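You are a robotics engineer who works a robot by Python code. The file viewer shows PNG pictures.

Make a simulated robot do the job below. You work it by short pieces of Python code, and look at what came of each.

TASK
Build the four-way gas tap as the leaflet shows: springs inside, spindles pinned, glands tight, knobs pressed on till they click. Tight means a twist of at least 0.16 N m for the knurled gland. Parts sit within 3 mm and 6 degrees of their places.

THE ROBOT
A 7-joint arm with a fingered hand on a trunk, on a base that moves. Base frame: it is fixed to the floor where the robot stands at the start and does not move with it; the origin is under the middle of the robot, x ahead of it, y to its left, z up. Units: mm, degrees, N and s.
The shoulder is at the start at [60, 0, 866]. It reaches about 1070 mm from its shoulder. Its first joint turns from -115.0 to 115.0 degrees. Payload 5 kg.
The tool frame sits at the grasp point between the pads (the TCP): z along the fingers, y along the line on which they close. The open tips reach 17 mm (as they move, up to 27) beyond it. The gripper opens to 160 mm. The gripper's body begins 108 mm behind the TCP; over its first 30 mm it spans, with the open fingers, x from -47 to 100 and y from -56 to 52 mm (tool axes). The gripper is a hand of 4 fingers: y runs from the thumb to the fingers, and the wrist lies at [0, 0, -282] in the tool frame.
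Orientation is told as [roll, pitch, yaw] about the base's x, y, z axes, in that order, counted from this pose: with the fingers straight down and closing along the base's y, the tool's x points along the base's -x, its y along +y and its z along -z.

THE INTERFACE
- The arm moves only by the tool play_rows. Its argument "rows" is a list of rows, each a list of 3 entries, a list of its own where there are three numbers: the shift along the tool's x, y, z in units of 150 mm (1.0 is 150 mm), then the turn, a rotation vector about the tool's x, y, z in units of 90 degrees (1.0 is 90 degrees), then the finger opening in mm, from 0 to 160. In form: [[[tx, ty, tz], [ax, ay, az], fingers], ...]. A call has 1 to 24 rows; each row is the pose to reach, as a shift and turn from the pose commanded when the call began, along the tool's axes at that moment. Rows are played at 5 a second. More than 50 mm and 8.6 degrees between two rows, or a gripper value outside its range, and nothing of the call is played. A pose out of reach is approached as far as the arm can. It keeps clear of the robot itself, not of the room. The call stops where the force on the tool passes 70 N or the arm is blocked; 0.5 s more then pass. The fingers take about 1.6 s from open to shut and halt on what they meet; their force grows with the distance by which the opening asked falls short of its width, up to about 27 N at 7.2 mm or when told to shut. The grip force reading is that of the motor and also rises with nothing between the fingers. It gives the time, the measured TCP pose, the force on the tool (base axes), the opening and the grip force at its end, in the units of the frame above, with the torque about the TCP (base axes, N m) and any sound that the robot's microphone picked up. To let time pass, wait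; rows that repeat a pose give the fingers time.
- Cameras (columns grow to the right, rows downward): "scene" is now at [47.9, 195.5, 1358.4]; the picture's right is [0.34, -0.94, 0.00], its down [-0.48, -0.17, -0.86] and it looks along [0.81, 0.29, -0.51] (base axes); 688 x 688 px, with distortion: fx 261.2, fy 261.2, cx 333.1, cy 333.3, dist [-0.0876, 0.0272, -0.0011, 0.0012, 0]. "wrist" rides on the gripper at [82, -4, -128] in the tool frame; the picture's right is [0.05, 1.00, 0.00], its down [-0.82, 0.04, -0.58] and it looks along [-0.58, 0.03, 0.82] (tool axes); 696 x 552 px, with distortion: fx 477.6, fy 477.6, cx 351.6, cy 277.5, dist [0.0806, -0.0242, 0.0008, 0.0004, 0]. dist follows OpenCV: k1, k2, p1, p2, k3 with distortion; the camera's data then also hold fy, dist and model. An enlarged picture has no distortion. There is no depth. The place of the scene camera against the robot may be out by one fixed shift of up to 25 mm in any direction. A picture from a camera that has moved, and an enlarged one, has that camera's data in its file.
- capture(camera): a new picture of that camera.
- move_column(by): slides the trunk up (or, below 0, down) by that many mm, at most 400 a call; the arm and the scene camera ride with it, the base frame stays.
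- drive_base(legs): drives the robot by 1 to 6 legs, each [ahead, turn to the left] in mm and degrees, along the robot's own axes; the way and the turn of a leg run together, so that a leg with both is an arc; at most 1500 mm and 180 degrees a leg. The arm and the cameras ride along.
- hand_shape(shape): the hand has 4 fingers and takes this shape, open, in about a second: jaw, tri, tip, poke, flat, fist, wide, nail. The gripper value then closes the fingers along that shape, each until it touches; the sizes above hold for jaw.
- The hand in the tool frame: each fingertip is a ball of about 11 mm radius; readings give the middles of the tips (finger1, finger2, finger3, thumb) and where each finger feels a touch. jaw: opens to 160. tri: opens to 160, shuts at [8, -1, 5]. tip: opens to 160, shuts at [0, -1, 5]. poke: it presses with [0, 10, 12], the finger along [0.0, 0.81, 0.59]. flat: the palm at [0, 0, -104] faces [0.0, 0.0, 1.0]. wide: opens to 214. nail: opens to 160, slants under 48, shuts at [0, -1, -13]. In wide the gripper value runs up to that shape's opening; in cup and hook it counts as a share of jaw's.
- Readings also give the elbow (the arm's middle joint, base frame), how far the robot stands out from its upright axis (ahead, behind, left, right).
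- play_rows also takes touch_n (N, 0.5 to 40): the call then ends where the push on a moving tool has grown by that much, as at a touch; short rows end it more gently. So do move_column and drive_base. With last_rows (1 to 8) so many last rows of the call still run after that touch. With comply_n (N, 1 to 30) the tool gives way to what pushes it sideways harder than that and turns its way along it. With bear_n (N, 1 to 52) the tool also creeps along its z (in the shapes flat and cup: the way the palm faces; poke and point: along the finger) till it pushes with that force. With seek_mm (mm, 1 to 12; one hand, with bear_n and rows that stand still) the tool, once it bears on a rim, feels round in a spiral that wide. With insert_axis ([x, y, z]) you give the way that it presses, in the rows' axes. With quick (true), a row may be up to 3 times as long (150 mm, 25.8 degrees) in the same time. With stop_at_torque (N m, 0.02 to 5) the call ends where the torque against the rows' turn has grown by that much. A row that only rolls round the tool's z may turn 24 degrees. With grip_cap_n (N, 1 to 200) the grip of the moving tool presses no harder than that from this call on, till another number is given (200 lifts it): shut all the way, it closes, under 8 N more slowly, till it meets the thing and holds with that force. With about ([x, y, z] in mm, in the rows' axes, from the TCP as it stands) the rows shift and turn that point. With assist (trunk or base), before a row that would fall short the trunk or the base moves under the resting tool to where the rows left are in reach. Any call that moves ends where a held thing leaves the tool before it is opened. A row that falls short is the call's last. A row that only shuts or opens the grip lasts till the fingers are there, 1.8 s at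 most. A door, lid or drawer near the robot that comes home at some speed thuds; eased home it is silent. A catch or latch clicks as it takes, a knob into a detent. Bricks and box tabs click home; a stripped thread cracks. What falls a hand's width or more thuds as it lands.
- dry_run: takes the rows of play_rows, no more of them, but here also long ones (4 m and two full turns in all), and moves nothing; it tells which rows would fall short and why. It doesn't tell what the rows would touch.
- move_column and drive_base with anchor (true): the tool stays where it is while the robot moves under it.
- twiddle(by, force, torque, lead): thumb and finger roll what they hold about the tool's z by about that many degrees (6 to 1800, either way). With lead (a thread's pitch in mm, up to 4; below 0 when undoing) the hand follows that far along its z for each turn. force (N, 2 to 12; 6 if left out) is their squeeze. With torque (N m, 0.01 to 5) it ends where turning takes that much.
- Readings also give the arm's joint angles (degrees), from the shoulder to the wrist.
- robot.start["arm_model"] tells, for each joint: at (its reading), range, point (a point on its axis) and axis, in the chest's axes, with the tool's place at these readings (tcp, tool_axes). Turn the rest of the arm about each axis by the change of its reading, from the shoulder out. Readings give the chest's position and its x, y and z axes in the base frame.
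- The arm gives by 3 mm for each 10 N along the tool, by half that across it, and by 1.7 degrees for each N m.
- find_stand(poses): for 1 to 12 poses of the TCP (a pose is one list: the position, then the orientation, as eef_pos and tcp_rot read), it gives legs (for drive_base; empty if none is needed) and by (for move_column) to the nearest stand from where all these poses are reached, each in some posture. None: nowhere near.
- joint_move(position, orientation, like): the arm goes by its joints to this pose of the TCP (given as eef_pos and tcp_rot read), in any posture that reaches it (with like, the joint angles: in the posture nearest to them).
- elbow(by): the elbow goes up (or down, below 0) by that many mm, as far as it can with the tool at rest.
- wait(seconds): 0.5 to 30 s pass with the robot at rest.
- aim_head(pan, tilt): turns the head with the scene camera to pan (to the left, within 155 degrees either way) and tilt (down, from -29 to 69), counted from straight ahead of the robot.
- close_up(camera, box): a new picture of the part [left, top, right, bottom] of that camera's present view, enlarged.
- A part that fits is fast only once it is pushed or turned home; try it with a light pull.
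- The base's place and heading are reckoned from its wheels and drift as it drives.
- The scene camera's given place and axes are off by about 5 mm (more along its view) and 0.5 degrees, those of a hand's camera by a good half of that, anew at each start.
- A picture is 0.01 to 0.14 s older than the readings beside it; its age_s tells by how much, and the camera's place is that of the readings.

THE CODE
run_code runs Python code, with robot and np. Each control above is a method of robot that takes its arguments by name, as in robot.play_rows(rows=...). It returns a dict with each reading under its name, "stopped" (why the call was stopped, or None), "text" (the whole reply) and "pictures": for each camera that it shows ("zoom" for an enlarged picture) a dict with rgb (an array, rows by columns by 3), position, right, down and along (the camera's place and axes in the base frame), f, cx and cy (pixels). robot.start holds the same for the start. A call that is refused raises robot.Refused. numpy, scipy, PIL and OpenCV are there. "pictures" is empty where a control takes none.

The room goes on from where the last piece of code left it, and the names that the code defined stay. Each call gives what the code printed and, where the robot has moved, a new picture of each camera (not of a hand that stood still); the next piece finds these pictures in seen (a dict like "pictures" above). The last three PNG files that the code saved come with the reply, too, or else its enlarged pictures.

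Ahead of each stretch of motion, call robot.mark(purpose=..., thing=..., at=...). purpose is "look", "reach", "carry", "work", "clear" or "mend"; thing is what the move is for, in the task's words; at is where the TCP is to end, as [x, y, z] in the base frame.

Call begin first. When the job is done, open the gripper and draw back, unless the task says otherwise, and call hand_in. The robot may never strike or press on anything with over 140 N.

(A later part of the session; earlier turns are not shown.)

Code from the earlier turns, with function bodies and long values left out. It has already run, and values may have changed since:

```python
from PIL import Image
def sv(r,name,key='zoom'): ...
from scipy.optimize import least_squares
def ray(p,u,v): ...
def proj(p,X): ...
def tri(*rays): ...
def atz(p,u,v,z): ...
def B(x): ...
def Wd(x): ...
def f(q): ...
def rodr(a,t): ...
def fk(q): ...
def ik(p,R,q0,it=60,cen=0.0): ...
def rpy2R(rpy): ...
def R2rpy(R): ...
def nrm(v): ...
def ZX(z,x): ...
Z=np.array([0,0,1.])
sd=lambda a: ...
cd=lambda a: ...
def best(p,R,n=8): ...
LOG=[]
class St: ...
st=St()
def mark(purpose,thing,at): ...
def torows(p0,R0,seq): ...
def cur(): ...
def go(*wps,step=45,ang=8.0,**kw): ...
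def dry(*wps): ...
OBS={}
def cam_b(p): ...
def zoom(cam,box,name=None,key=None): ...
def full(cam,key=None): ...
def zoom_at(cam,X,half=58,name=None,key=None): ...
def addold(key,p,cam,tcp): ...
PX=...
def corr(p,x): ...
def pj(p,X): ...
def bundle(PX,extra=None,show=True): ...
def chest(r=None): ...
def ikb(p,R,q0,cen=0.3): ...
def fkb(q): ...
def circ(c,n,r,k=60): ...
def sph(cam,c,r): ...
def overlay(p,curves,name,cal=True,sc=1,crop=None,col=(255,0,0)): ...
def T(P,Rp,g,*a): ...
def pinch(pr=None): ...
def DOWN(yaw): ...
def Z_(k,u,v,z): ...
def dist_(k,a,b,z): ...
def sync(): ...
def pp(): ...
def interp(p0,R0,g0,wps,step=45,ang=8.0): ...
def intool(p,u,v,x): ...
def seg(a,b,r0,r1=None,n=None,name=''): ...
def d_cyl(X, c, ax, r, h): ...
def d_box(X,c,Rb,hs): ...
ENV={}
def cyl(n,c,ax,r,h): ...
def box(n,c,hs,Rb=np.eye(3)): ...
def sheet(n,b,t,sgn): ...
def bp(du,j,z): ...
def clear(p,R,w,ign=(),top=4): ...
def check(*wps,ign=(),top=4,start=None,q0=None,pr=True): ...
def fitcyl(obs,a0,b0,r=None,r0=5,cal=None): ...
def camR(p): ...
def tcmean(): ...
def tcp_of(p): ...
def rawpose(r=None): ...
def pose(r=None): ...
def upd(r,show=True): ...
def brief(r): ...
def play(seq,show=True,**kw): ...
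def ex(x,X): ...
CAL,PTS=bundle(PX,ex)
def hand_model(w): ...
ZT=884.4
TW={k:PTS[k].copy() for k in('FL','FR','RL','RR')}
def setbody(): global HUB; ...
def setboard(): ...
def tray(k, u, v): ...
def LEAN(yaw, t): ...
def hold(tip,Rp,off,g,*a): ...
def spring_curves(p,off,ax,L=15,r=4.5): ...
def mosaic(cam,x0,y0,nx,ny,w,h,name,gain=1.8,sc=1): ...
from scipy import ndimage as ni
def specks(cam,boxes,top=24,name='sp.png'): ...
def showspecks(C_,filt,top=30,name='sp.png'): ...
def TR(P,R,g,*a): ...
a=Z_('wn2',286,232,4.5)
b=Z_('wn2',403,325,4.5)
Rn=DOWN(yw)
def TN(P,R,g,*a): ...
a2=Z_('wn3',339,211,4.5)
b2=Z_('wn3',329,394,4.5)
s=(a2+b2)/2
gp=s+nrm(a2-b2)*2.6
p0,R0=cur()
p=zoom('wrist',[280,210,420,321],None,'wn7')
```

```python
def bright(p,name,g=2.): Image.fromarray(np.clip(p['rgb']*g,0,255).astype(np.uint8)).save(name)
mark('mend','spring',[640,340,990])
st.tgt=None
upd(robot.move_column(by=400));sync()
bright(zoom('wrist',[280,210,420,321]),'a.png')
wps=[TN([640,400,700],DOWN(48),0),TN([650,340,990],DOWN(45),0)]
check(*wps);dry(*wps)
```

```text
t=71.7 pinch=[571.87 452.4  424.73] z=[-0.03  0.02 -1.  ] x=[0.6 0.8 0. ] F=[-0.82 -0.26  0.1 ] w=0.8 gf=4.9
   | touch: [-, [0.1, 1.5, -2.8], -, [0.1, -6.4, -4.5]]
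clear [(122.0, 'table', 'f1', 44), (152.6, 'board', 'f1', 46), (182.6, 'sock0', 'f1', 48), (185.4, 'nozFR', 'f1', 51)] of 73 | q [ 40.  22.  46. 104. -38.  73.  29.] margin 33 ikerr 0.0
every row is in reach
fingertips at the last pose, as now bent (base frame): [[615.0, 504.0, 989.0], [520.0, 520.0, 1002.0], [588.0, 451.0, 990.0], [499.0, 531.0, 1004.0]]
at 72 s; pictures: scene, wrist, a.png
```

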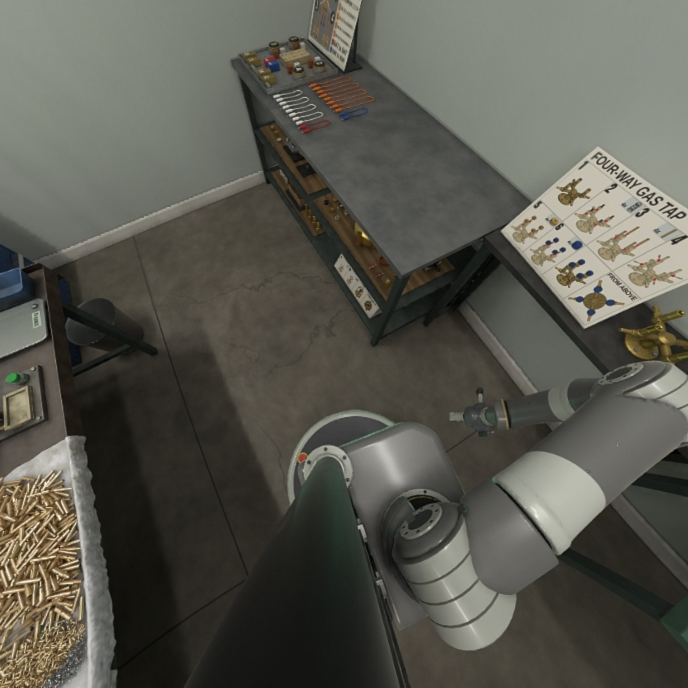

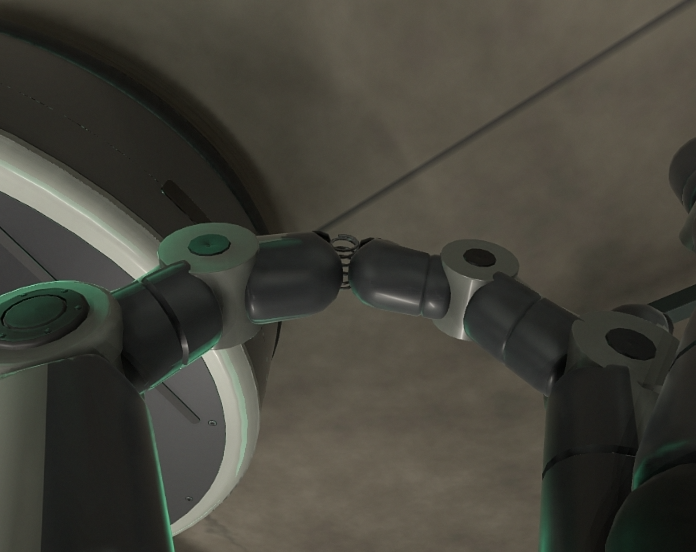

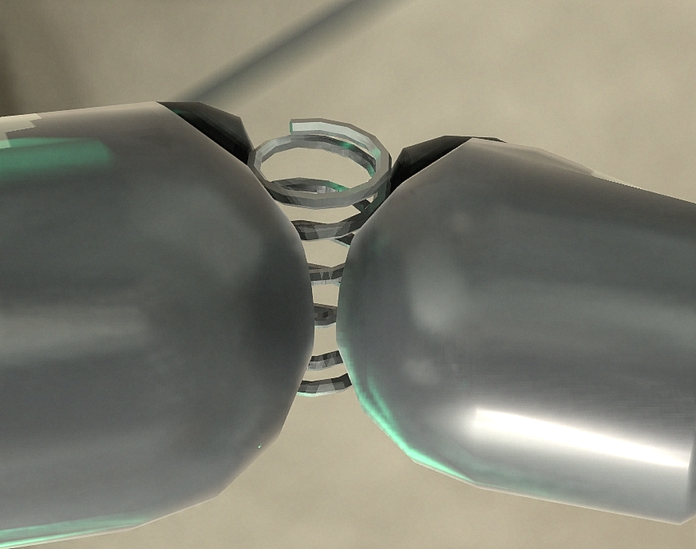

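```python
go(*wps,step=30)
if not st.r['stopped']:
    st.tgt=None
    upd(robot.aim_head(pan=19.7,tilt=30.9),False)
    upd(robot.drive_base(legs=[[270,0]]));sync()
    print(st.r['robot x, y, heading'],st.r['joint angles'])
bright(zoom('wrist',[280,210,420,321],None,'wn8'),'a.png',1.3)
zoom('scene',[365,380,480,495],'b.png','s12');
```

```text
t=76.2 pinch=[647.09 341.07 984.19] z=[-0.02  0.02 -1.  ] x=[0.71 0.7  0.  ] err=[-3.29  1.44 -0.61] F=[ 0.82 -0.06 -0.3 ] w=0.7 gf=5.2
   | touch: [-, [-0.3, 2.0, -4.7], -, [0.3, -5.4, -3.2]]
t=79.9 pinch=[915.65 297.51 984.71] z=[-0.02  0.02 -1.  ] x=[ 0.71  0.7  -0.  ] F=[-0.6   0.09  0.6 ] w=0.7 gf=5.2
   | touch: [-, [0.5, 1.9, -4.1], -, [-0.5, -6.1, -4.4]]
[220.9, 492.1, 8.8] [38.2, 19.8, 44.1, 103.8, -36.1, 73.4, 27.2]
at 80 s; pictures: scene, wrist, a.png, b.png
```

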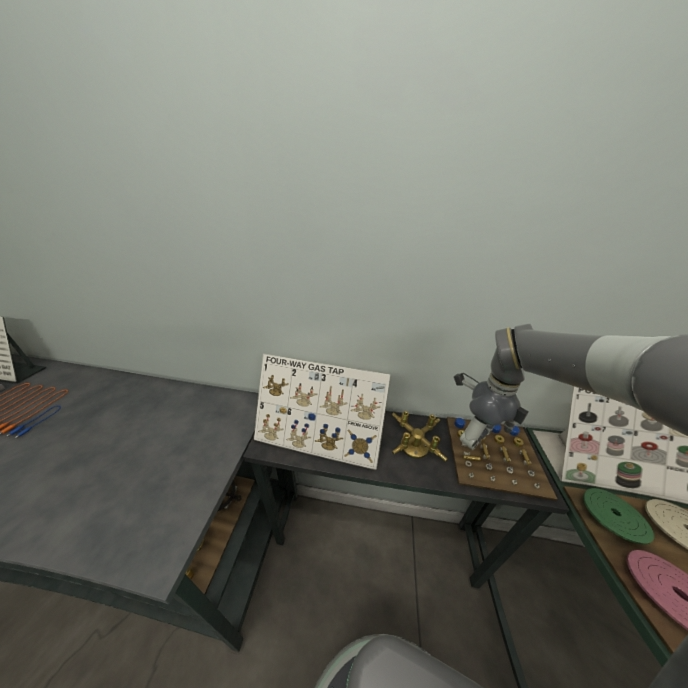

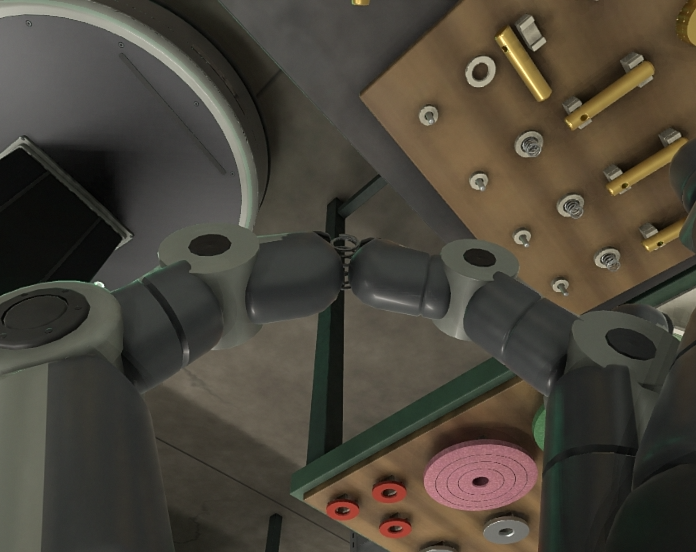

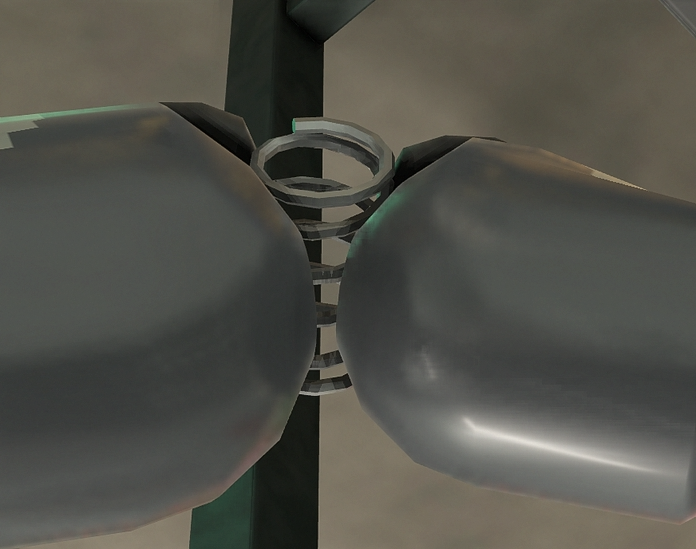

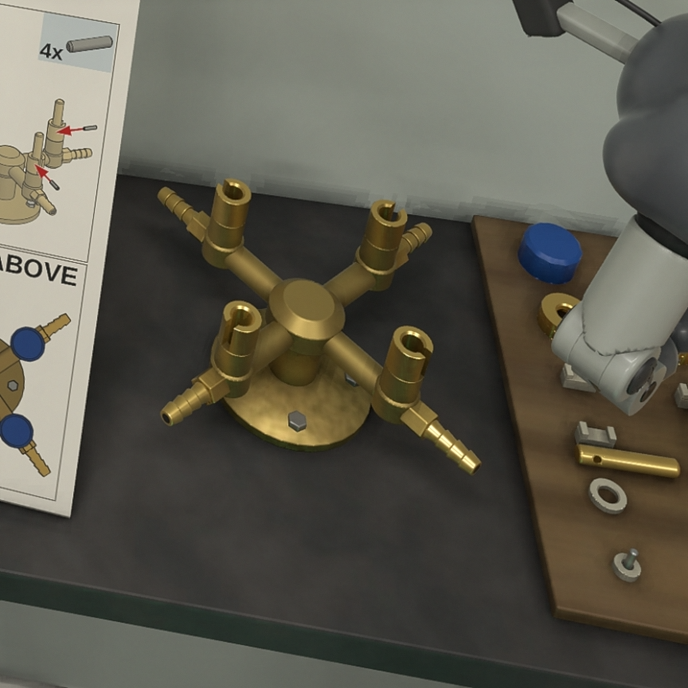

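```python
def fit_circle(p,c,n,r,search=6,it=4,free_r=True,mask=None,dbg=None):
    """fit a 3D circle's edge in picture p; returns pixel of its centre, radius ratio, centre moved across the view, rms"""
    cam=corr(p,CAL);g=ni.gaussian_filter(p['rgb'].astype(float),(0.8,0.8,0));c=np.array(c,float);rr=r
    gx=ni.sobel(g,1)/8;gy=ni.sobel(g,0)/8
    e1,e2=cam['right'],cam['down'];s=search
    for k in range(it):
        C_=circ(c,n,rr,121)[:-1];uv=pj(cam,C_);t=np.roll(uv,-1,0)-np.roll(uv,1,0);nn=np.stack([t[:,1],-t[:,0]],1);nn/=np.linalg.norm(nn,axis=1)[:,None]
        ds=np.arange(-s,s+.01,.25);P_=uv[:,None]+nn[:,None]*ds[None,:,None]
        G=np.sqrt(sum((ni.map_coordinates(gx[...,ch],[P_[...,1],P_[...,0]],order=1)*nn[:,0:1]+ni.map_coordinates(gy[...,ch],[P_[...,1],P_[...,0]],order=1)*nn[:,1:2])**2 for ch in range(3)))
        Gw=G*np.exp(-.5*(ds/(s*.9))**2);j=Gw.argmax(1);m=G[np.arange(len(j)),j];ok=(m>max(2.5,.2*np.median(m)))&(j>0)&(j<len(ds)-1)
        if mask is not None: ok&=mask(uv)
        tgt=uv+nn*ds[j][:,None]
        def f(q):
            u2=pj(cam,circ(c+q[0]*e1+q[1]*e2,n,rr+(q[2] if free_r else 0),121)[:-1]);return np.r_[((u2-tgt)*nn).sum(1)[ok],q[2]*.3]
        sol=least_squares(f,[0,0,0],loss='cauchy',f_scale=max(.5,s/6));c=c+sol.x[0]*e1+sol.x[1]*e2;rr+=sol.x[2] if free_r else 0;s=max(2,s*.6)
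    return pj(cam,c),rr,c,float(np.median(np.abs(sol.fun)))
pz=zoom('wrist',[400,10,640,200],None,'wb1')
res={}
for key,items in (('ov01',[('cup0',(410,245),793,9.25),('cup1',(628,219),793,9.25),('sock0',(431,381),794.3,6.4),('sock1',(644,354),794.3,6.4)]),('ov11',[('cup2',(161,193),793,9.25),('cup3',(375,166),793,9.25),('sock2',(174,328),794.3,6.4),('sock3',(385,301),794.3,6.4)]),
                  ('wb1',[('cup0',(232,178),793,9.25),('cup1',(373,388),793,9.25),('sock0',(84,305),794.3,6.4),('sock1',(230,496),794.3,6.4)])):
    for n,uv,z,r in items:
        u,rr,c,e=fit_circle(OBS[key],Z_(key,*uv,z),Z,r);res[key,n]=Z_(key,*u,z);print(key,n,u,round(rr,2),res[key,n],round(e,2))
for k,uv in {'FL':(241,314),'FR':(413,340),'RL':(234,191),'RR':(389,212)}.items():
    u,rr,c,e=fit_circle(OBS['s12'],Z_('s12',*uv,ZT),Z,9.8,3);u0,_,_,_=fit_circle(OBS['s2body'],Z_('s2body',*PX[k]['s2body'],ZT),Z,9.8,3);print(k,u,round(rr,2),Z_('s12',*u,ZT),Z_('s2body',*u0,ZT))
Image.fromarray(pz['rgb']).save('a.png')
```

```text
ov01 cup0 [409.53 245.67] 9.04 [982.31 245.99 793.  ] 0.03
ov01 cup1 [627.47 219.02] 9.06 [980.36 183.88 793.  ] 0.02
ov01 sock0 [430.24 381.67] 6.24 [942.39 247.17 794.3 ] 0.23
ov01 sock1 [644.5  354.92] 6.26 [940.41 185.14 794.3 ] 0.03
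ov11 cup2 [160.8  192.73] 9.08 [978.38 121.77 793.  ] 0.03
ov11 cup3 [374.84 166.63] 9.11 [976.4   59.56 793.  ] 0.02
ov11 sock2 [174.41 328.49] 6.28 [938.39 123.05 794.3 ] 0.21
ov11 sock3 [384.95 302.2 ] 6.28 [936.4   60.89 794.3 ] 0.03
wb1 cup0 [237.79 176.03] 9.12 [984.13 248.11 793.  ] 0.04
wb1 cup1 [379.32 385.34] 9.13 [982.52 185.7  793.  ] 0.12
wb1 sock0 [ 88.75 299.57] 6.34 [943.94 249.28 794.3 ] 0.12
wb1 sock1 [236.05 490.64] 6.33 [942.3  186.96 794.3 ] 0.23
FL [242.01 315.96] 10.06 [989.23 456.65 884.4 ] [989.75 454.31 884.4 ]
FR [412.81 341.97] 10.11 [989.51 368.73 884.4 ] [989.82 366.42 884.4 ]
RL [233.27 191.38] 10.02 [1077.14  456.89  884.4 ] [1077.55  454.33  884.4 ]
RR [388.54 212.76] 10.05 [1077.59  369.12  884.4 ] [1077.78  366.48  884.4 ]
at 80 s; pictures: a.png
```

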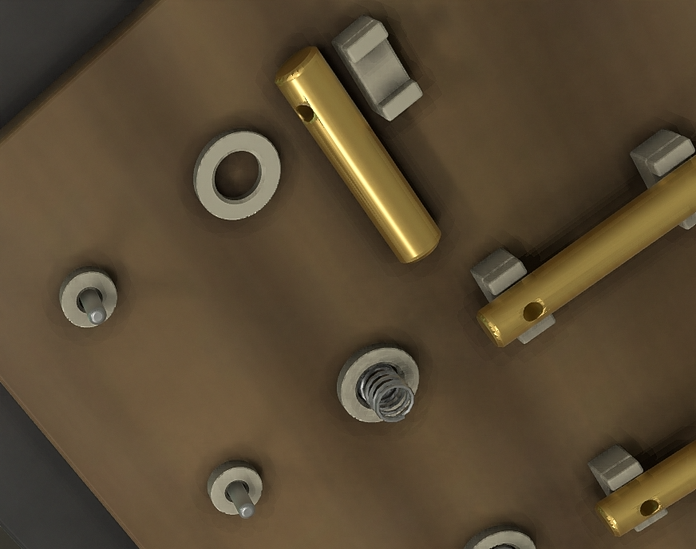

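```python
D=np.array([.8,2.2,0])
for k in TW: TW[k]=TW[k]+D
setbody();BO=np.array([982.3,246.0,0])+D+[.6,0,0];BA=-1.8;setboard();cyl('fallen',[1005,208,795],[-.01,1,0],5,52)
def tool_pt(k,u,v,axis,val):
    p=OBS[k];o,d=ray(corr(p,CAL),u,v);P,R=p['tcp'];o=R.T@(o-P);d=R.T@d;return o+d*(val-o[axis])/d[axis]
print('before grip',tool_pt('wn4',335,231,2,-5.5),tool_pt('wn4',325,422,2,-5.5),'now',tool_pt('wn8',322,162,2,-3.3),tool_pt('wn8',320,355,2,-3.3))
def HOR(yaw,dip=0): e=np.array([cd(yaw),sd(yaw),0]);return ZX(e*cd(dip)-Z*sd(dip),Z)
def at(X,R,off,g,*a): return (np.array(X,float)-R@np.array(off,float),R,g)+a
offS=np.array([-10.2,-1.7,-3.3]);Rh=HOR(45)
wps=[at(TW['FR']+[-20,-20,60],HOR(45,12),offS,0,25),at(TW['FR']+[0,0,28],Rh,offS,0,15)]
check(*wps);dry(*wps)
```

```text
before grip [ 5.03 -1.48 -5.5 ] [-9.49 -1.53 -5.5 ] now [ 5.09 -2.3  -3.3 ] [-9.67 -1.86 -3.3 ]
clear [(23.1, 'towFR', 'thumb', 32), (52.4, 'board', 'box', 32), (54.2, 'pin0', 'box', 32), (57.6, 'table', 'box', 32)] of 32 | q [ 83.  91.  74. 122.  18.  20. -39.] margin 22 ikerr 0.0
every row is in reach
fingertips at the last pose, as now bent (base frame): [[923.0, 613.0, 953.0], [835.0, 642.0, 923.0], [923.0, 612.0, 893.0], [813.0, 651.0, 922.0]]
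at 80 s; pictures: scene, wrist
```

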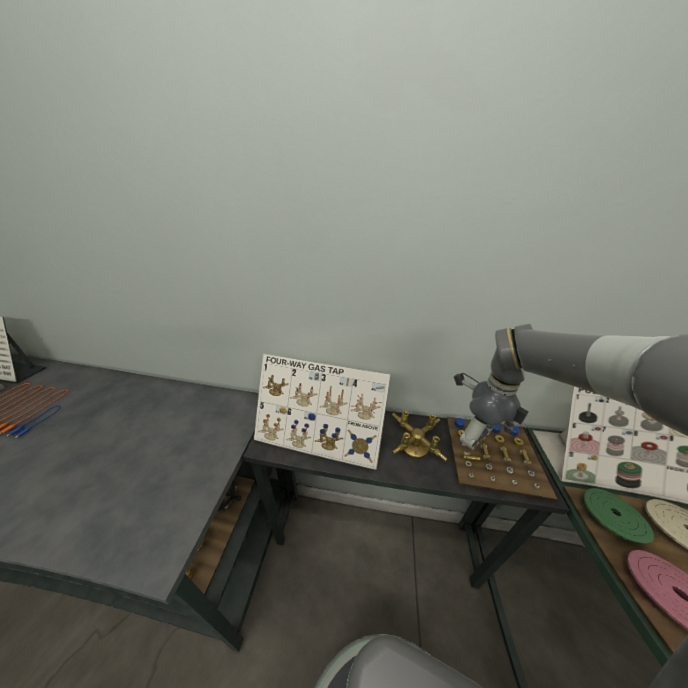

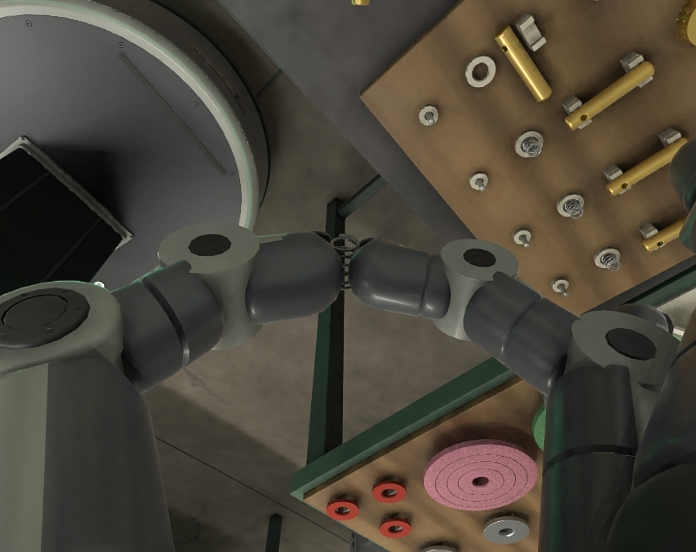

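```python
box('greenstuff',[740,-420,800],[215,390,22])
def armclear(q):
    p,R,pts,ax=fkb(q);X=np.array([s[0] for s in seg(pts[1],pts[3],0,n=8)+seg(pts[3],pts[5],0,n=12)]);r_=np.r_[np.full(8,70.),np.linspace(70,52,12)]
    return min((round(float((e[0](X,*e[1:])-r_).min()),1),k) for k,e in ENV.items())
go(*wps,ang=7)
print(st.r['joint angles'],armclear(st.r['joint angles']))
def sview(X,name,key,curves=(),w=90,sc=6):
    p=zoom_at('scene',X,58,None,key);u,v=pj(corr(p,CAL),X)
    overlay(p,list(curves),name,sc=sc,crop=(int(u-w),int(v-w*.8),int(u+w),int(v+w*.8)));return p
def wview(X,name,key,curves=(),half=70,sc=1.5):
    p=zoom_at('wrist',X,half,None,key);overlay(p,list(curves),name,sc=sc);return p
P,R=pose();cur_s=[circ(P+R@offS,R[:,0],4.5),circ(P+R@(offS+[15,0,0]),R[:,0],4.5)]
wview(TW['FR']+[0,0,18],'a.png','w13',[circ(TW['FR'],Z,10)]+cur_s,half=100)
sview(TW['FR']+[0,0,18],'b.png','s13',[circ(TW['FR'],Z,10)]+cur_s);
```

```text
t=83.3 pinch=[995.6  373.43 922.67] z=[0.68 0.73 0.  ] x=[-0.  0.  1.] err=[-2.49  0.59  0.06] F=[-0.06 -0.19 -0.2 ] w=0.0 gf=5.7
   | touch: [-, [-0.4, 2.1, -4.7], -, [-0.4, -5.9, -3.6]]
[83.2, 97.8, 73.6, 120.1, 13.1, 20.6, -40.2] (112.6, 'greenstuff')
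at 83 s; pictures: scene, wrist, a.png, b.png
```

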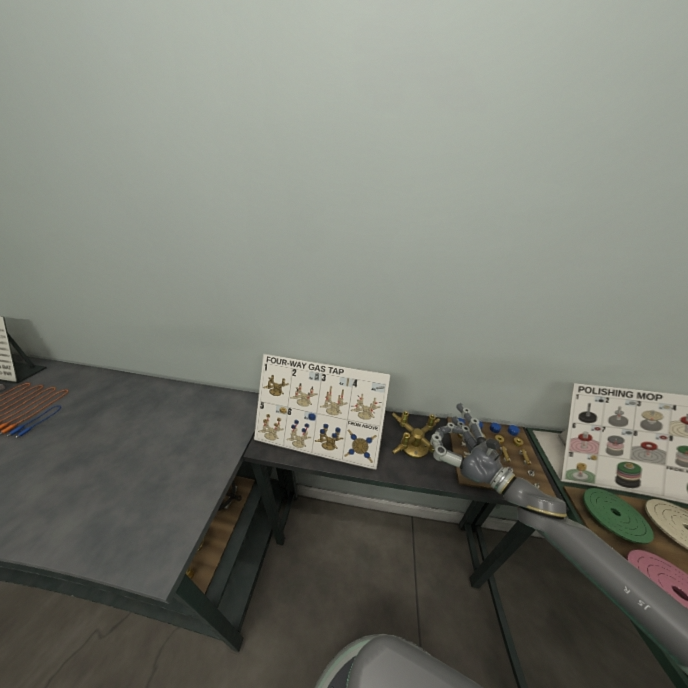

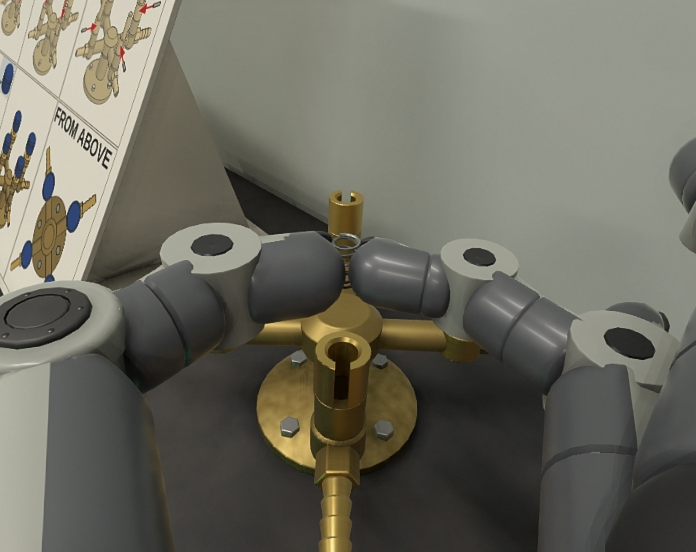

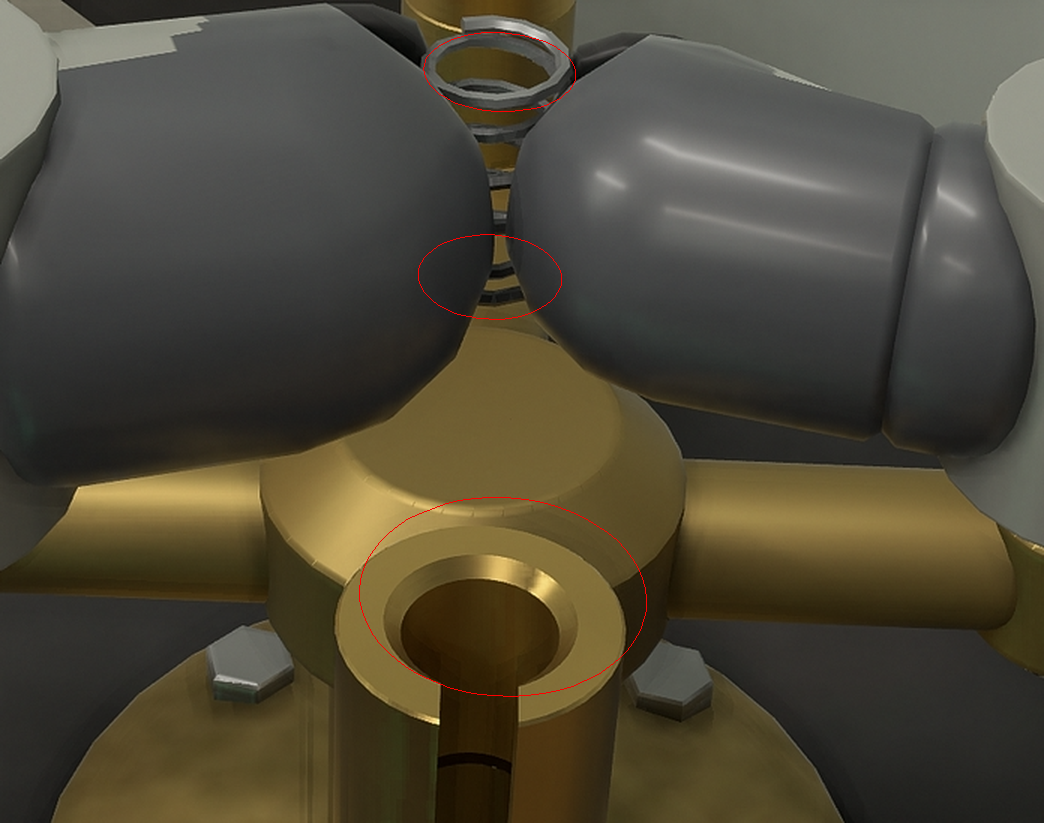

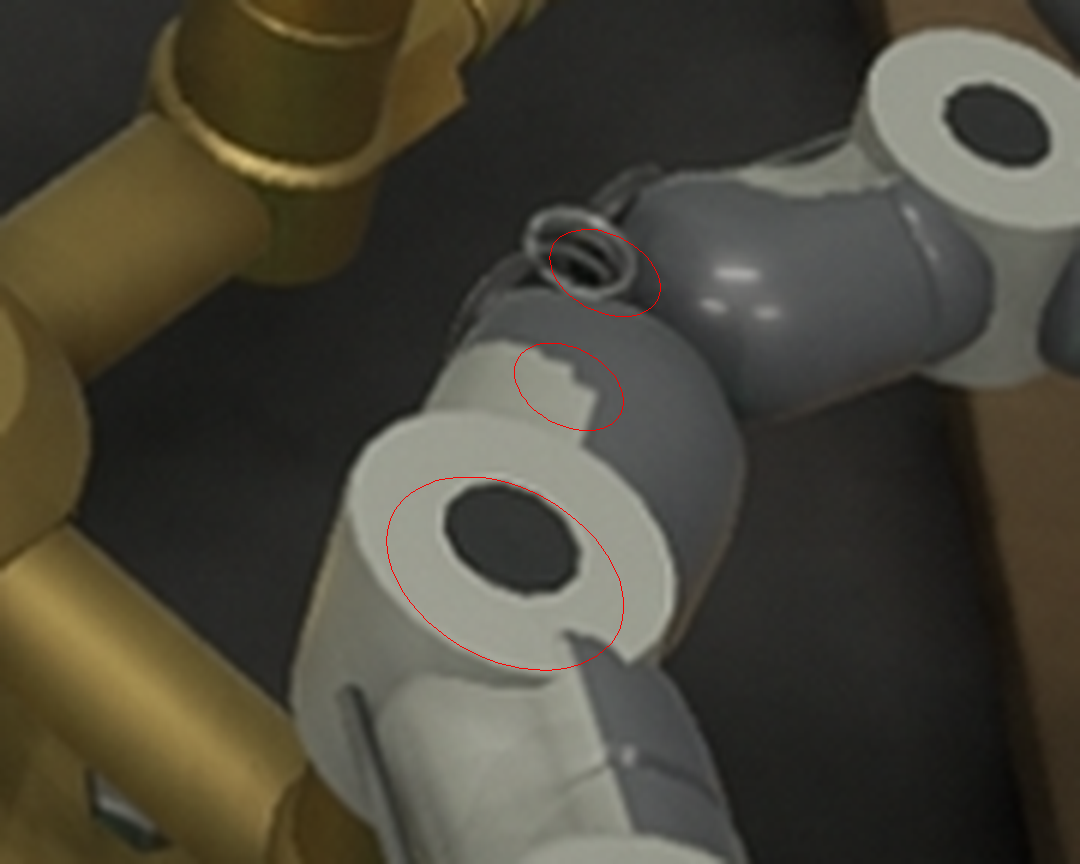

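```python
def rr_(k,u): return ray(corr(OBS[k],CAL),*u)
uT,rT,cT,e=fit_circle(OBS['w13'],Z_('w13',481/1.5,625/1.5,ZT),Z,10,6);print('tower',uT,rT,cT,e)
u2,r2,c2,e=fit_circle(OBS['w13'],cT,Z,6.7,4);print('chamfer',u2,r2,e)
uTs,rs,_,e=fit_circle(OBS['s12'],Z_('s12',413,342,ZT),Z,10,3)
XT,e=tri(rr_('w13',uT),rr_('s12',uTs));print('tower tri',XT,e)
c=corr(OBS['w13'],CAL);print('tower by radius',c['position']+(cT-c['position'])*10/rT)
p=OBS['s13'];u,v=pj(corr(p,CAL),TW['FR']+[0,0,18]);us=np.array([int(u-90)+(580+.5)/6-.5,int(v-72)+(252+.5)/6-.5])
uS=np.array([497/1.5,66/1.5])
XS,e=tri(rr_('w13',uS),rr_('s13',us));print('spring top tri',XS,e,'tool',R.T@(XS-P))
print('rel',XS-XT,R.T@(XS-XT))
# scene steadiness: rear-left tower in s12 and s13
for k in('s12','s13'):
    u,_,_,_=fit_circle(OBS[k],np.array([1077.1,456.9,ZT]),Z,10,4);print(Z_(k,*u,ZT))
pz=zoom_at('wrist',TW['RL'],58,None,'w13RL');u,r_,cR,e=fit_circle(pz,TW['RL']+[-1,1,-1.5],Z,10,25,6);print('RL',u,r_,e,c['position']+(cR-c['position'])*10/r_)
overlay(pz,[circ(cR,Z,r_)],'a.png');overlay(OBS['w13'],[circ(cT,Z,rT),circ(c2,Z,r2)],'b.png',sc=1.5)
```

```text
tower [320.09 415.29] 9.95846837132138 [987.96 366.32 884.51] 0.02188653941236545
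chamfer [320.11 413.46] 6.665736054203299 0.02235289676115241
tower tri [990.37 368.18 882.36] [0.619619436149619, 0.6196194361495322]
tower by radius [988.34 366.68 884.02]
spring top tri [990.79 369.82 926.67] [0.4683556952721362, 0.4683556952721076] tool [ 4.02 -1.53 -0.75]
rel [ 0.42  1.64 44.32] [44.32 -0.65  1.53]
[1077.13  456.9   884.4 ]
[1077.01  457.    884.4 ]
RL [337.29 275.29] 10.117654672816048 0.23463329929269547 [1076.03  453.74  884.38]
at 83 s; pictures: a.png, b.png
```

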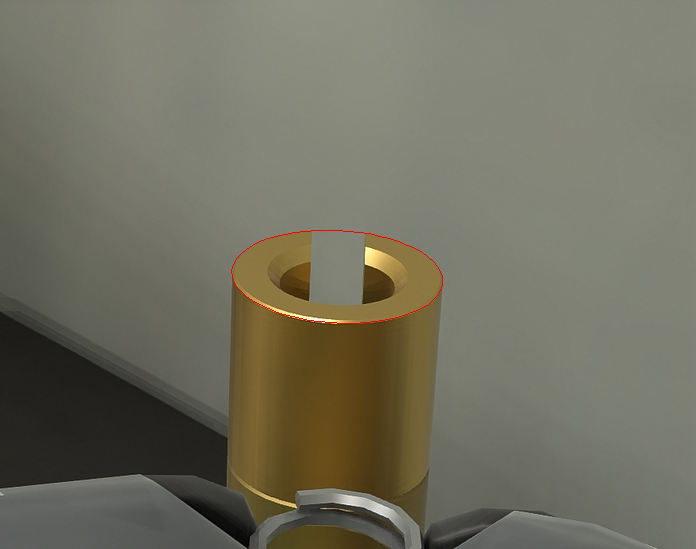

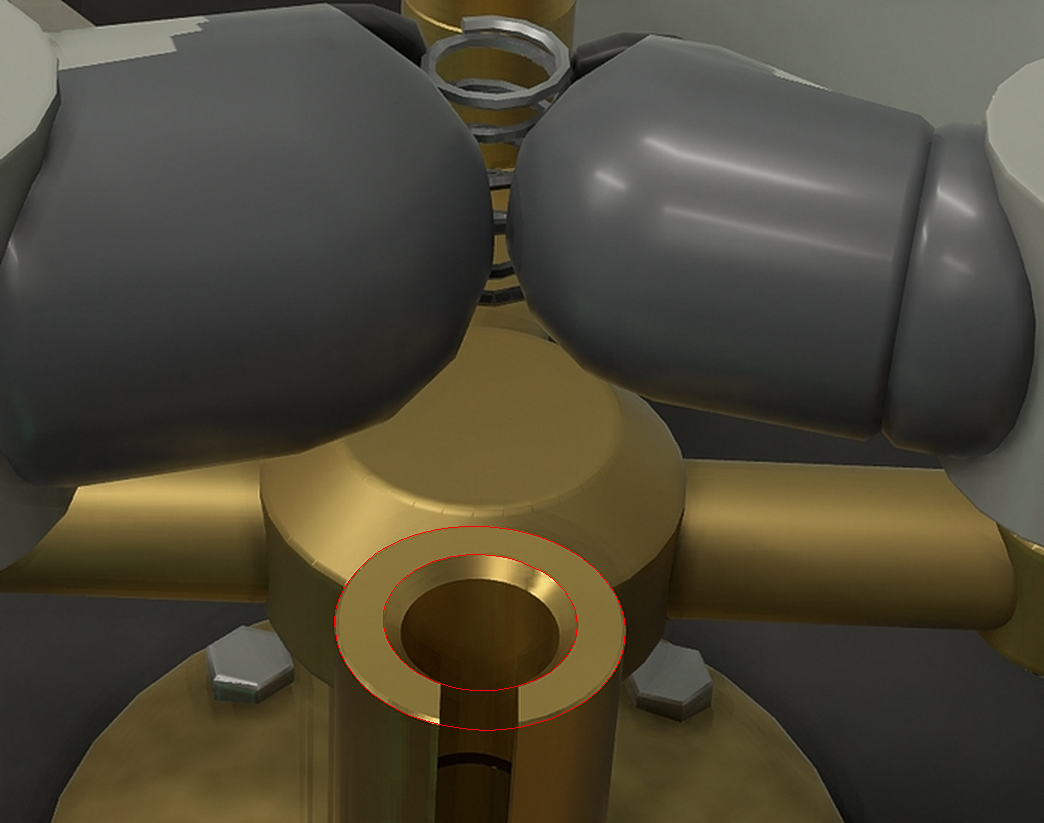

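```python
P,R=pose();goal=P+np.array([-.45,-1.5,0]);goal[2]=884.3+10.8
mark('carry','spring',goal)
sync();go((goal+[0,0,4],Rh,0,8))
print(pose()[0]-goal)
sync();go((goal+[0,0,-1.5],Rh,0,1.),touch_n=1.5)
print(pose()[0]-goal)
P,R=pose()
wview(XT+[0,0,10],'a.png','w14',[circ([988.3,366.7,884.0],Z,10),circ(P+R@(offS+[15,0,0]),R[:,0],4.5)],half=80)
sview(XT+[0,0,8],'b.png','s14',[circ(XT,Z,10)]);
```

```text
t=84.4 pinch=[995.65 371.28 898.15] z=[0.68 0.73 0.  ] x=[-0.  0.  1.] err=[ 0.5  -0.65 -0.95] F=[0.91 0.55 0.5 ] w=0.0 gf=5.2
   | touch: [-, [-0.5, 2.2, -3.1], -, [0.2, -6.3, -3.2]]
[ 0.5  -0.65  3.05]
t=85.6 pinch=[995.09 372.81 896.45] z=[ 0.68  0.73 -0.  ] x=[ 0.01 -0.01  1.  ] err=[-0.06  0.87  2.85] F=[ 0.41 -0.03 -0.1 ] w=0.0 gf=5.2
   | touch: [-, [0.1, 1.9, -3.9], -, [-0.1, -5.9, -3.2]]
[-0.06  0.87  1.35]
at 86 s; pictures: scene, wrist, a.png, b.png
```

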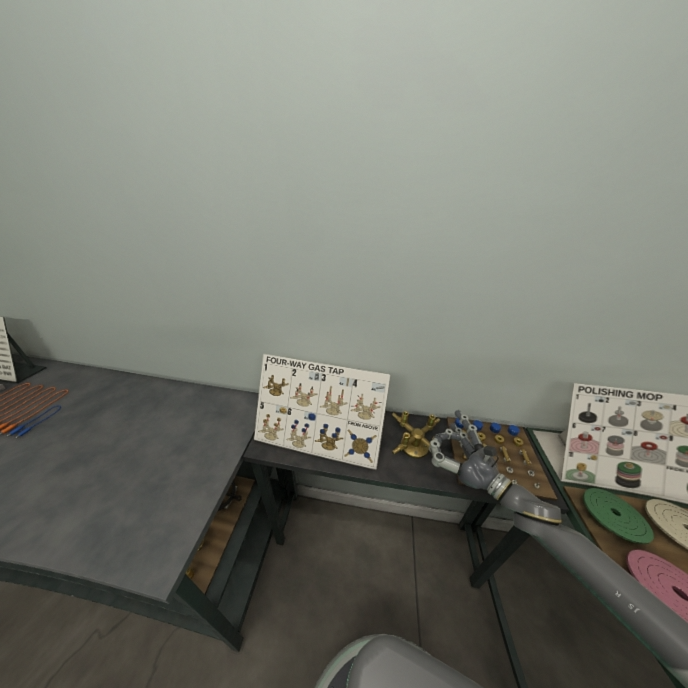

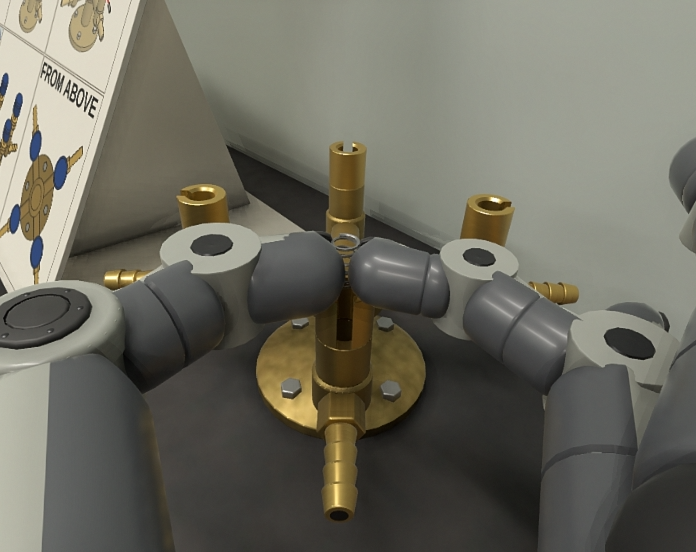

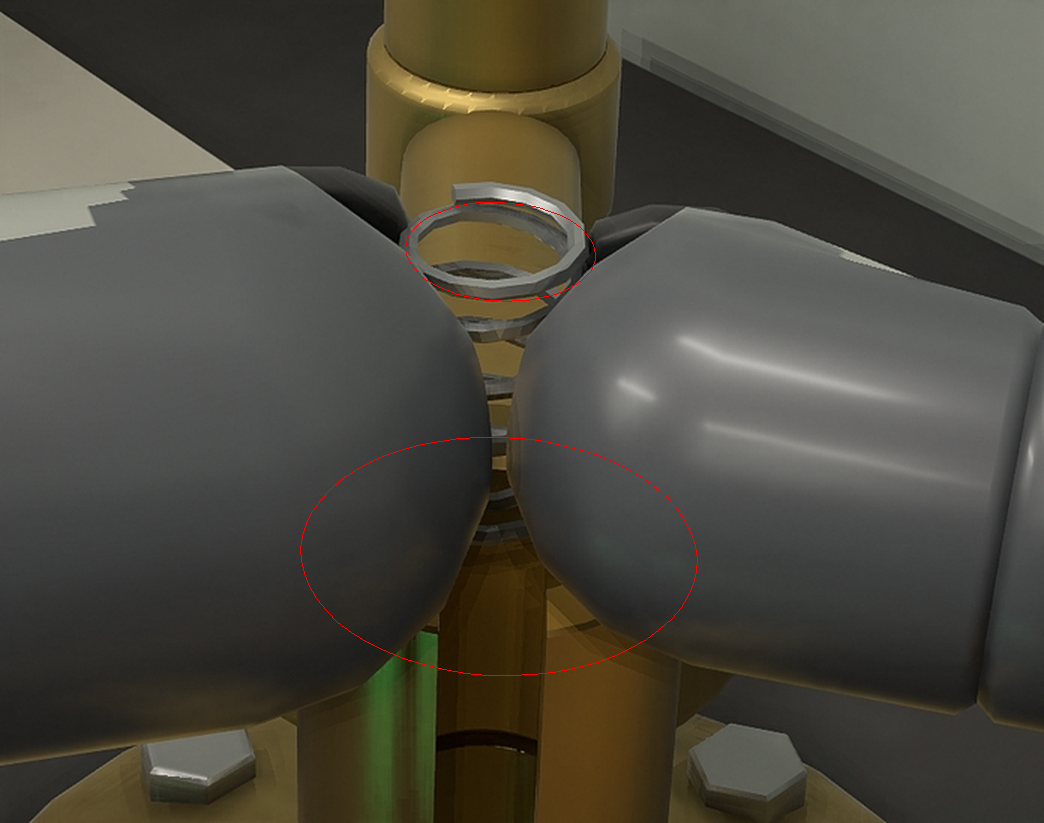

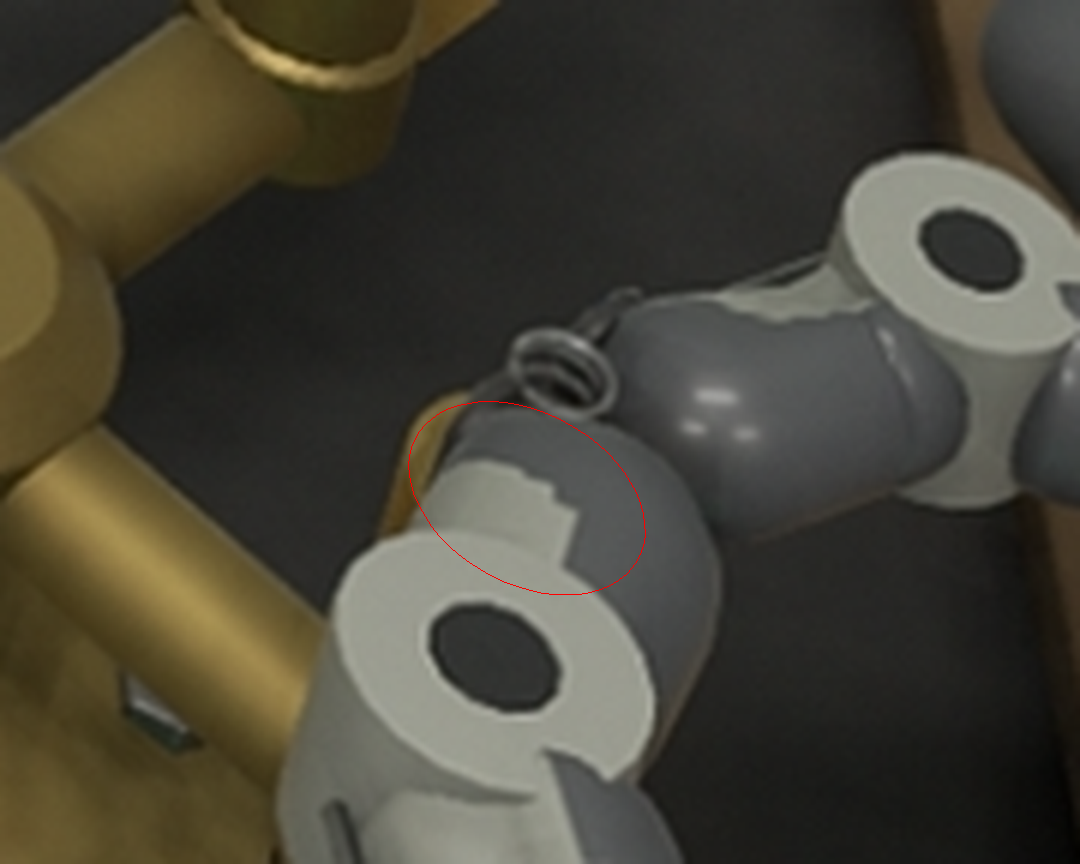

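```python
def tower(k,guess,key=None,search=22,r=10,dbg=None):
    pz=zoom_at('wrist',guess,58,None,key);u,r_,c_,e=fit_circle(pz,guess,Z,r,search,6);o=corr(pz,CAL)['position'];X=o+(c_-o)*r/r_
    print(k,'by radius',X,'at z',atz(corr(pz,CAL),*u,884.2),'r',round(r_,2),'e',round(e,2))
    if dbg: overlay(pz,[circ(c_,Z,r_)],dbg)
    return X
tower('RL',[1076,453.7,884.3]);tower('FL',[988.3,454,884.3],dbg='a.png');tower('RR',[1076,366,884.3],dbg='b.png')
print(LOG[-1]['text'])
```

```text
RL by radius [1075.59  454.12  886.23] at z [1079.51  457.98  884.2 ] r 10.04 e 0.27
FL by radius [1001.57  480.57  871.65] at z [989.35 456.81 884.2 ] r 8.72 e 0.39
RR by radius [1101.78  379.54  871.71] at z [1077.82  367.78  884.2 ] r 8.73 e 0.45
clock: 85.6
eef_pos: [831.1, 656.1, 896.1]
tcp_rot: [-74.6, 89.4, 168.4]
force: [0.4, 0.1, -0.1]
moment: [0.02, 0.01, -0.02]
grip_width: 0.0
finger_force: 5.2
shape: nail
fingertips: [[30.1, 100.5, 1.4], [-0.3, 9.9, -10.8], [-30.1, 99.4, 1.9], [-0.2, -15.1, -13.9]]
touch: [-, [0.1, 1.9, -3.9], -, [-0.1, -5.9, -3.2]]
joint angles: [83.2, 100.0, 71.2, 118.5, 11.6, 21.8, -41.7]
elbow: [416.4, 146.3, 986.9]
joints allow a turn about the tool's z of: [280.0, -90.0]
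trunk travel left (down, up): [-673.0, 317.0]
robot x, y, heading: [220.7, 492.1, 8.8]
stands out: [726.0, 302.0, 345.0, 451.0]
chest position: [220.2, 492.2, 1064.6]
chest axes: [[0.9882, 0.1533, -0.0001], [-0.1533, 0.9882, 0.0001], [0.0001, -0.0001, 1.0]]
head pan, tilt: [19.8, 30.9]
at 86 s; pictures: a.png, b.png
```

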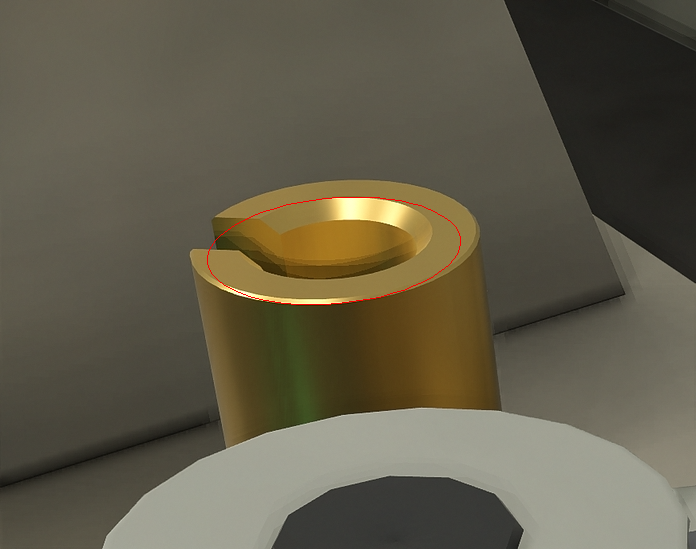

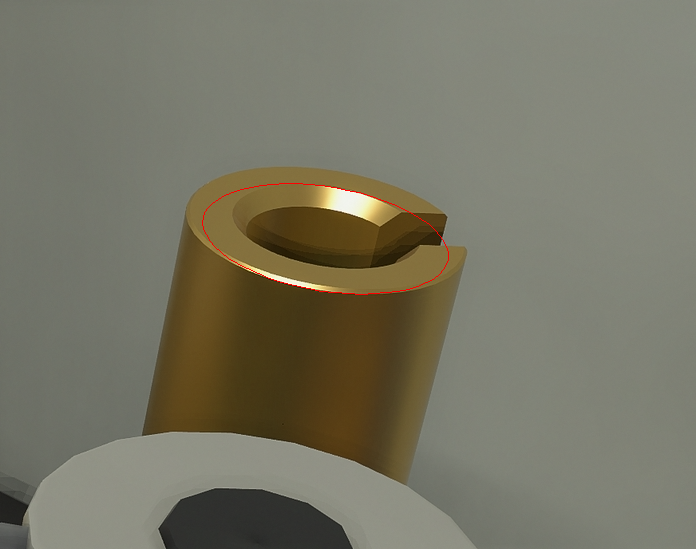

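```python
def edges(p,cam,curve,s,closed=True,minm=2.5):
    if 'gx' not in p:
        g=ni.gaussian_filter(p['rgb'].astype(float),(0.8,0.8,0));p['gx']=np.stack([ni.sobel(g[...,c],1)/8 for c in range(3)],2);p['gy']=np.stack([ni.sobel(g[...,c],0)/8 for c in range(3)],2)
    gx,gy=p['gx'],p['gy'];uv=pj(cam,curve);t=np.gradient(uv,axis=0);nn=np.stack([t[:,1],-t[:,0]],1);nn/=np.linalg.norm(nn,axis=1)[:,None]+1e-9
    ds=np.arange(-s,s+.01,.25);P_=uv[:,None]+nn[:,None]*ds[None,:,None];co=[P_[...,1],P_[...,0]]
    G=np.sqrt(sum((ni.map_coordinates(gx[...,ch],co,order=1)*nn[:,0:1]+ni.map_coordinates(gy[...,ch],co,order=1)*nn[:,1:2])**2 for ch in range(3)))
    j=(np.minimum(G,14)*np.exp(-.5*(ds/(s*1.0))**2)+G*.02).argmax(1)
    for _ in range(6):
        i=np.arange(len(j));jl=np.clip(j-1,0,len(ds)-1);jr=np.clip(j+1,0,len(ds)-1);j=np.where(G[i,jl]>G[i,j],jl,np.where(G[i,jr]>G[i,j],jr,j))
    m=G[np.arange(len(j)),j];H,W=gx.shape[:2]
    ok=(m>minm)&(j>0)&(j<len(ds)-1)&(uv[:,0]>3)&(uv[:,0]<W-3)&(uv[:,1]>3)&(uv[:,1]<H-3)
    return uv+nn*ds[j][:,None],nn,ok
def coarse(p,cam,curves,rng_):
    edges(p,cam,curves[0],2);gx,gy=p['gx'],p['gy'];uv=[];nn=[]
    for cv in curves:
        a=pj(cam,cv);t=np.gradient(a,axis=0);n=np.stack([t[:,1],-t[:,0]],1);uv.append(a);nn.append(n/(np.linalg.norm(n,axis=1)[:,None]+1e-9))
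    uv=np.vstack(uv);nn=np.vstack(nn);H,W=gx.shape[:2];o=np.arange(-rng_,rng_+1);dx,dy=np.meshgrid(o,o)
    x=np.clip(np.round(uv[:,0]).astype(int)[None,None]+dx[...,None],0,W-1);y=np.clip(np.round(uv[:,1]).astype(int)[None,None]+dy[...,None],0,H-1)
    G=np.sqrt(((gx[y,x]*nn[:,0,None]+gy[y,x]*nn[:,1,None])**2).sum(-1));S_=np.minimum(G,8).mean(-1)
    i=np.unravel_index(ni.gaussian_filter(S_,1).argmax(),S_.shape);return np.array([dx[i],dy[i]],float),S_[i]
def fit_shape(p,c,shape,rng_=40,depth=True,dbg=None,sc=1):
    """shape(c)-> list of 3D curves; finds c (3D, depth from size)"""
    cam=corr(p,CAL);c=np.array(c,float);d,sc_=coarse(p,cam,shape(c),rng_);zc=(c-cam['position'])@cam['along']
    c=c+(d[0]*cam['right']+d[1]*cam['down'])*zc/cam['f'];vd=nrm(c-cam['position']);c0=c.copy()
    for s in (5,3,2,2):
        E=[edges(p,cam,cv,s) for cv in shape(c)]
        def f(q): return np.concatenate([((pj(cam,cv)-t)*n).sum(1)[ok] for cv,(t,n,ok) in zip(shape(q),E)]+[[(q-c0)@vd*(.05 if depth else 30)]])
        sol=least_squares(f,c,loss='cauchy',f_scale=s/5);c=sol.x
    if dbg: overlay(p,shape(c),dbg,sc=sc)
    return c,pj(cam,c),float(np.median(np.abs(sol.fun))),round(float(sc_),1)
tow_shape=lambda c:[circ(c-[0,0,.2],Z,10,90),circ(c,Z,6.7,70)]
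def tower(k,guess,key=None,dbg=None,cam='wrist',rng_=45):
    pz=zoom_at(cam,guess,58,None,key);c,u,e,s=fit_shape(pz,guess,tow_shape,rng_,dbg=dbg);print(k,c,'e',round(e,2),s);return c
print('w13 FR',fit_shape(OBS['w13'],[988.3,366.7,884.2],tow_shape),'RL',fit_shape(OBS['w13RL'],[1076,453.7,884.3],tow_shape))
tower('RL',[1076,453.7,884.3]);tower('FL',[988.3,454,884.3],dbg='a.png');tower('RR',[1076,366,884.3],dbg='b.png');
```

```text
w13 FR (array([988.41, 366.76, 884.14]), array([320.07, 413.73]), 0.2427971258365968, 7.1) RL (array([1076.28,  453.98,  884.42]), array([337.41, 273.27]), 0.2528934871096727, 6.8)
RL [1075.82  454.33  886.32] e 0.25 6.6
FL [988.28 454.44 886.35] e 0.33 7.0
RR [1075.62  366.82  886.26] e 0.31 7.1
at 86 s; pictures: a.png, b.png
```

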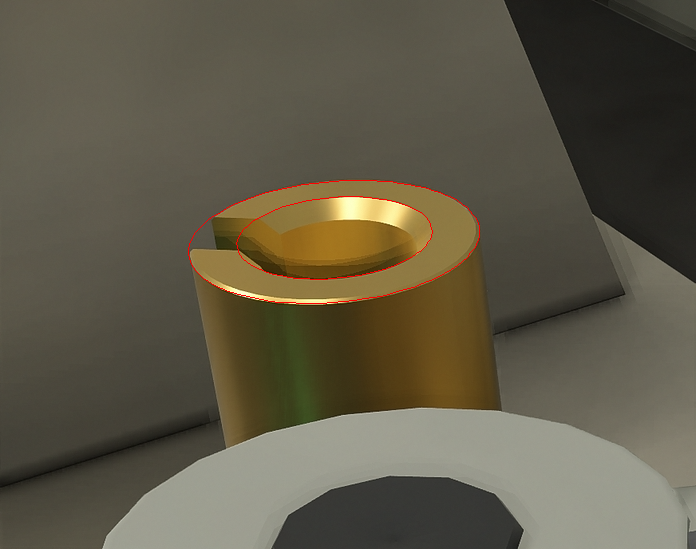

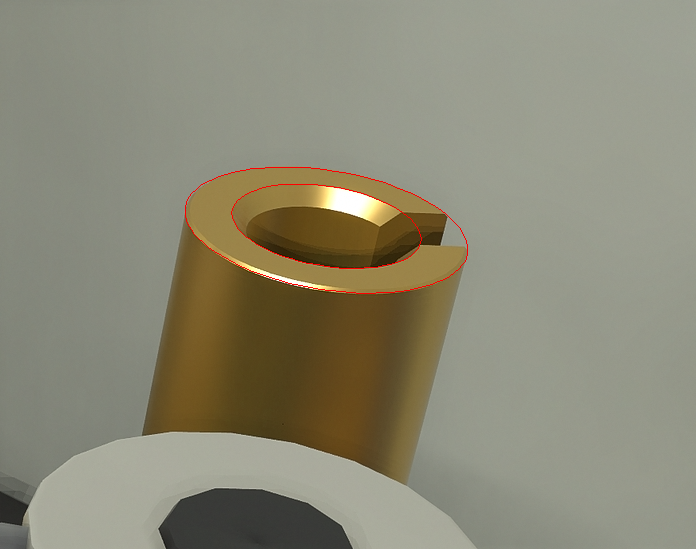

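```python
TW={'FR':np.array([988.3,366.7,0]),'FL':np.array([988.3,454.35,0]),'RL':np.array([1076.0,454.3,0]),'RR':np.array([1075.9,366.65,0])};ZT=884.6;setbody()
p0,R0=cur()
p1=p0-R0[:,2]*.8+[0,0,-1.2]
play([(p1,R0,0),(p1,R0,0),(p1,R0,0)],grip_cap_n=2)
bright(zoom('wrist',[280,210,420,321]),'a.png',1.2)
```

```text
t=86.7 pinch=[995.67 371.55 893.69] z=[ 0.68  0.73 -0.  ] x=[ 0.01 -0.    1.  ] err=[1.07 0.18 1.3 ] F=[-0.45  0.25  0.2 ] w=0.5 gf=2.3
   | mean force: [0.0, -0.18, -0.24]
   | touch: [-, [0.0, 1.0, -5.4], -, [-0.2, -6.1, -4.4]]
at 87 s; pictures: scene, wrist, a.png
```

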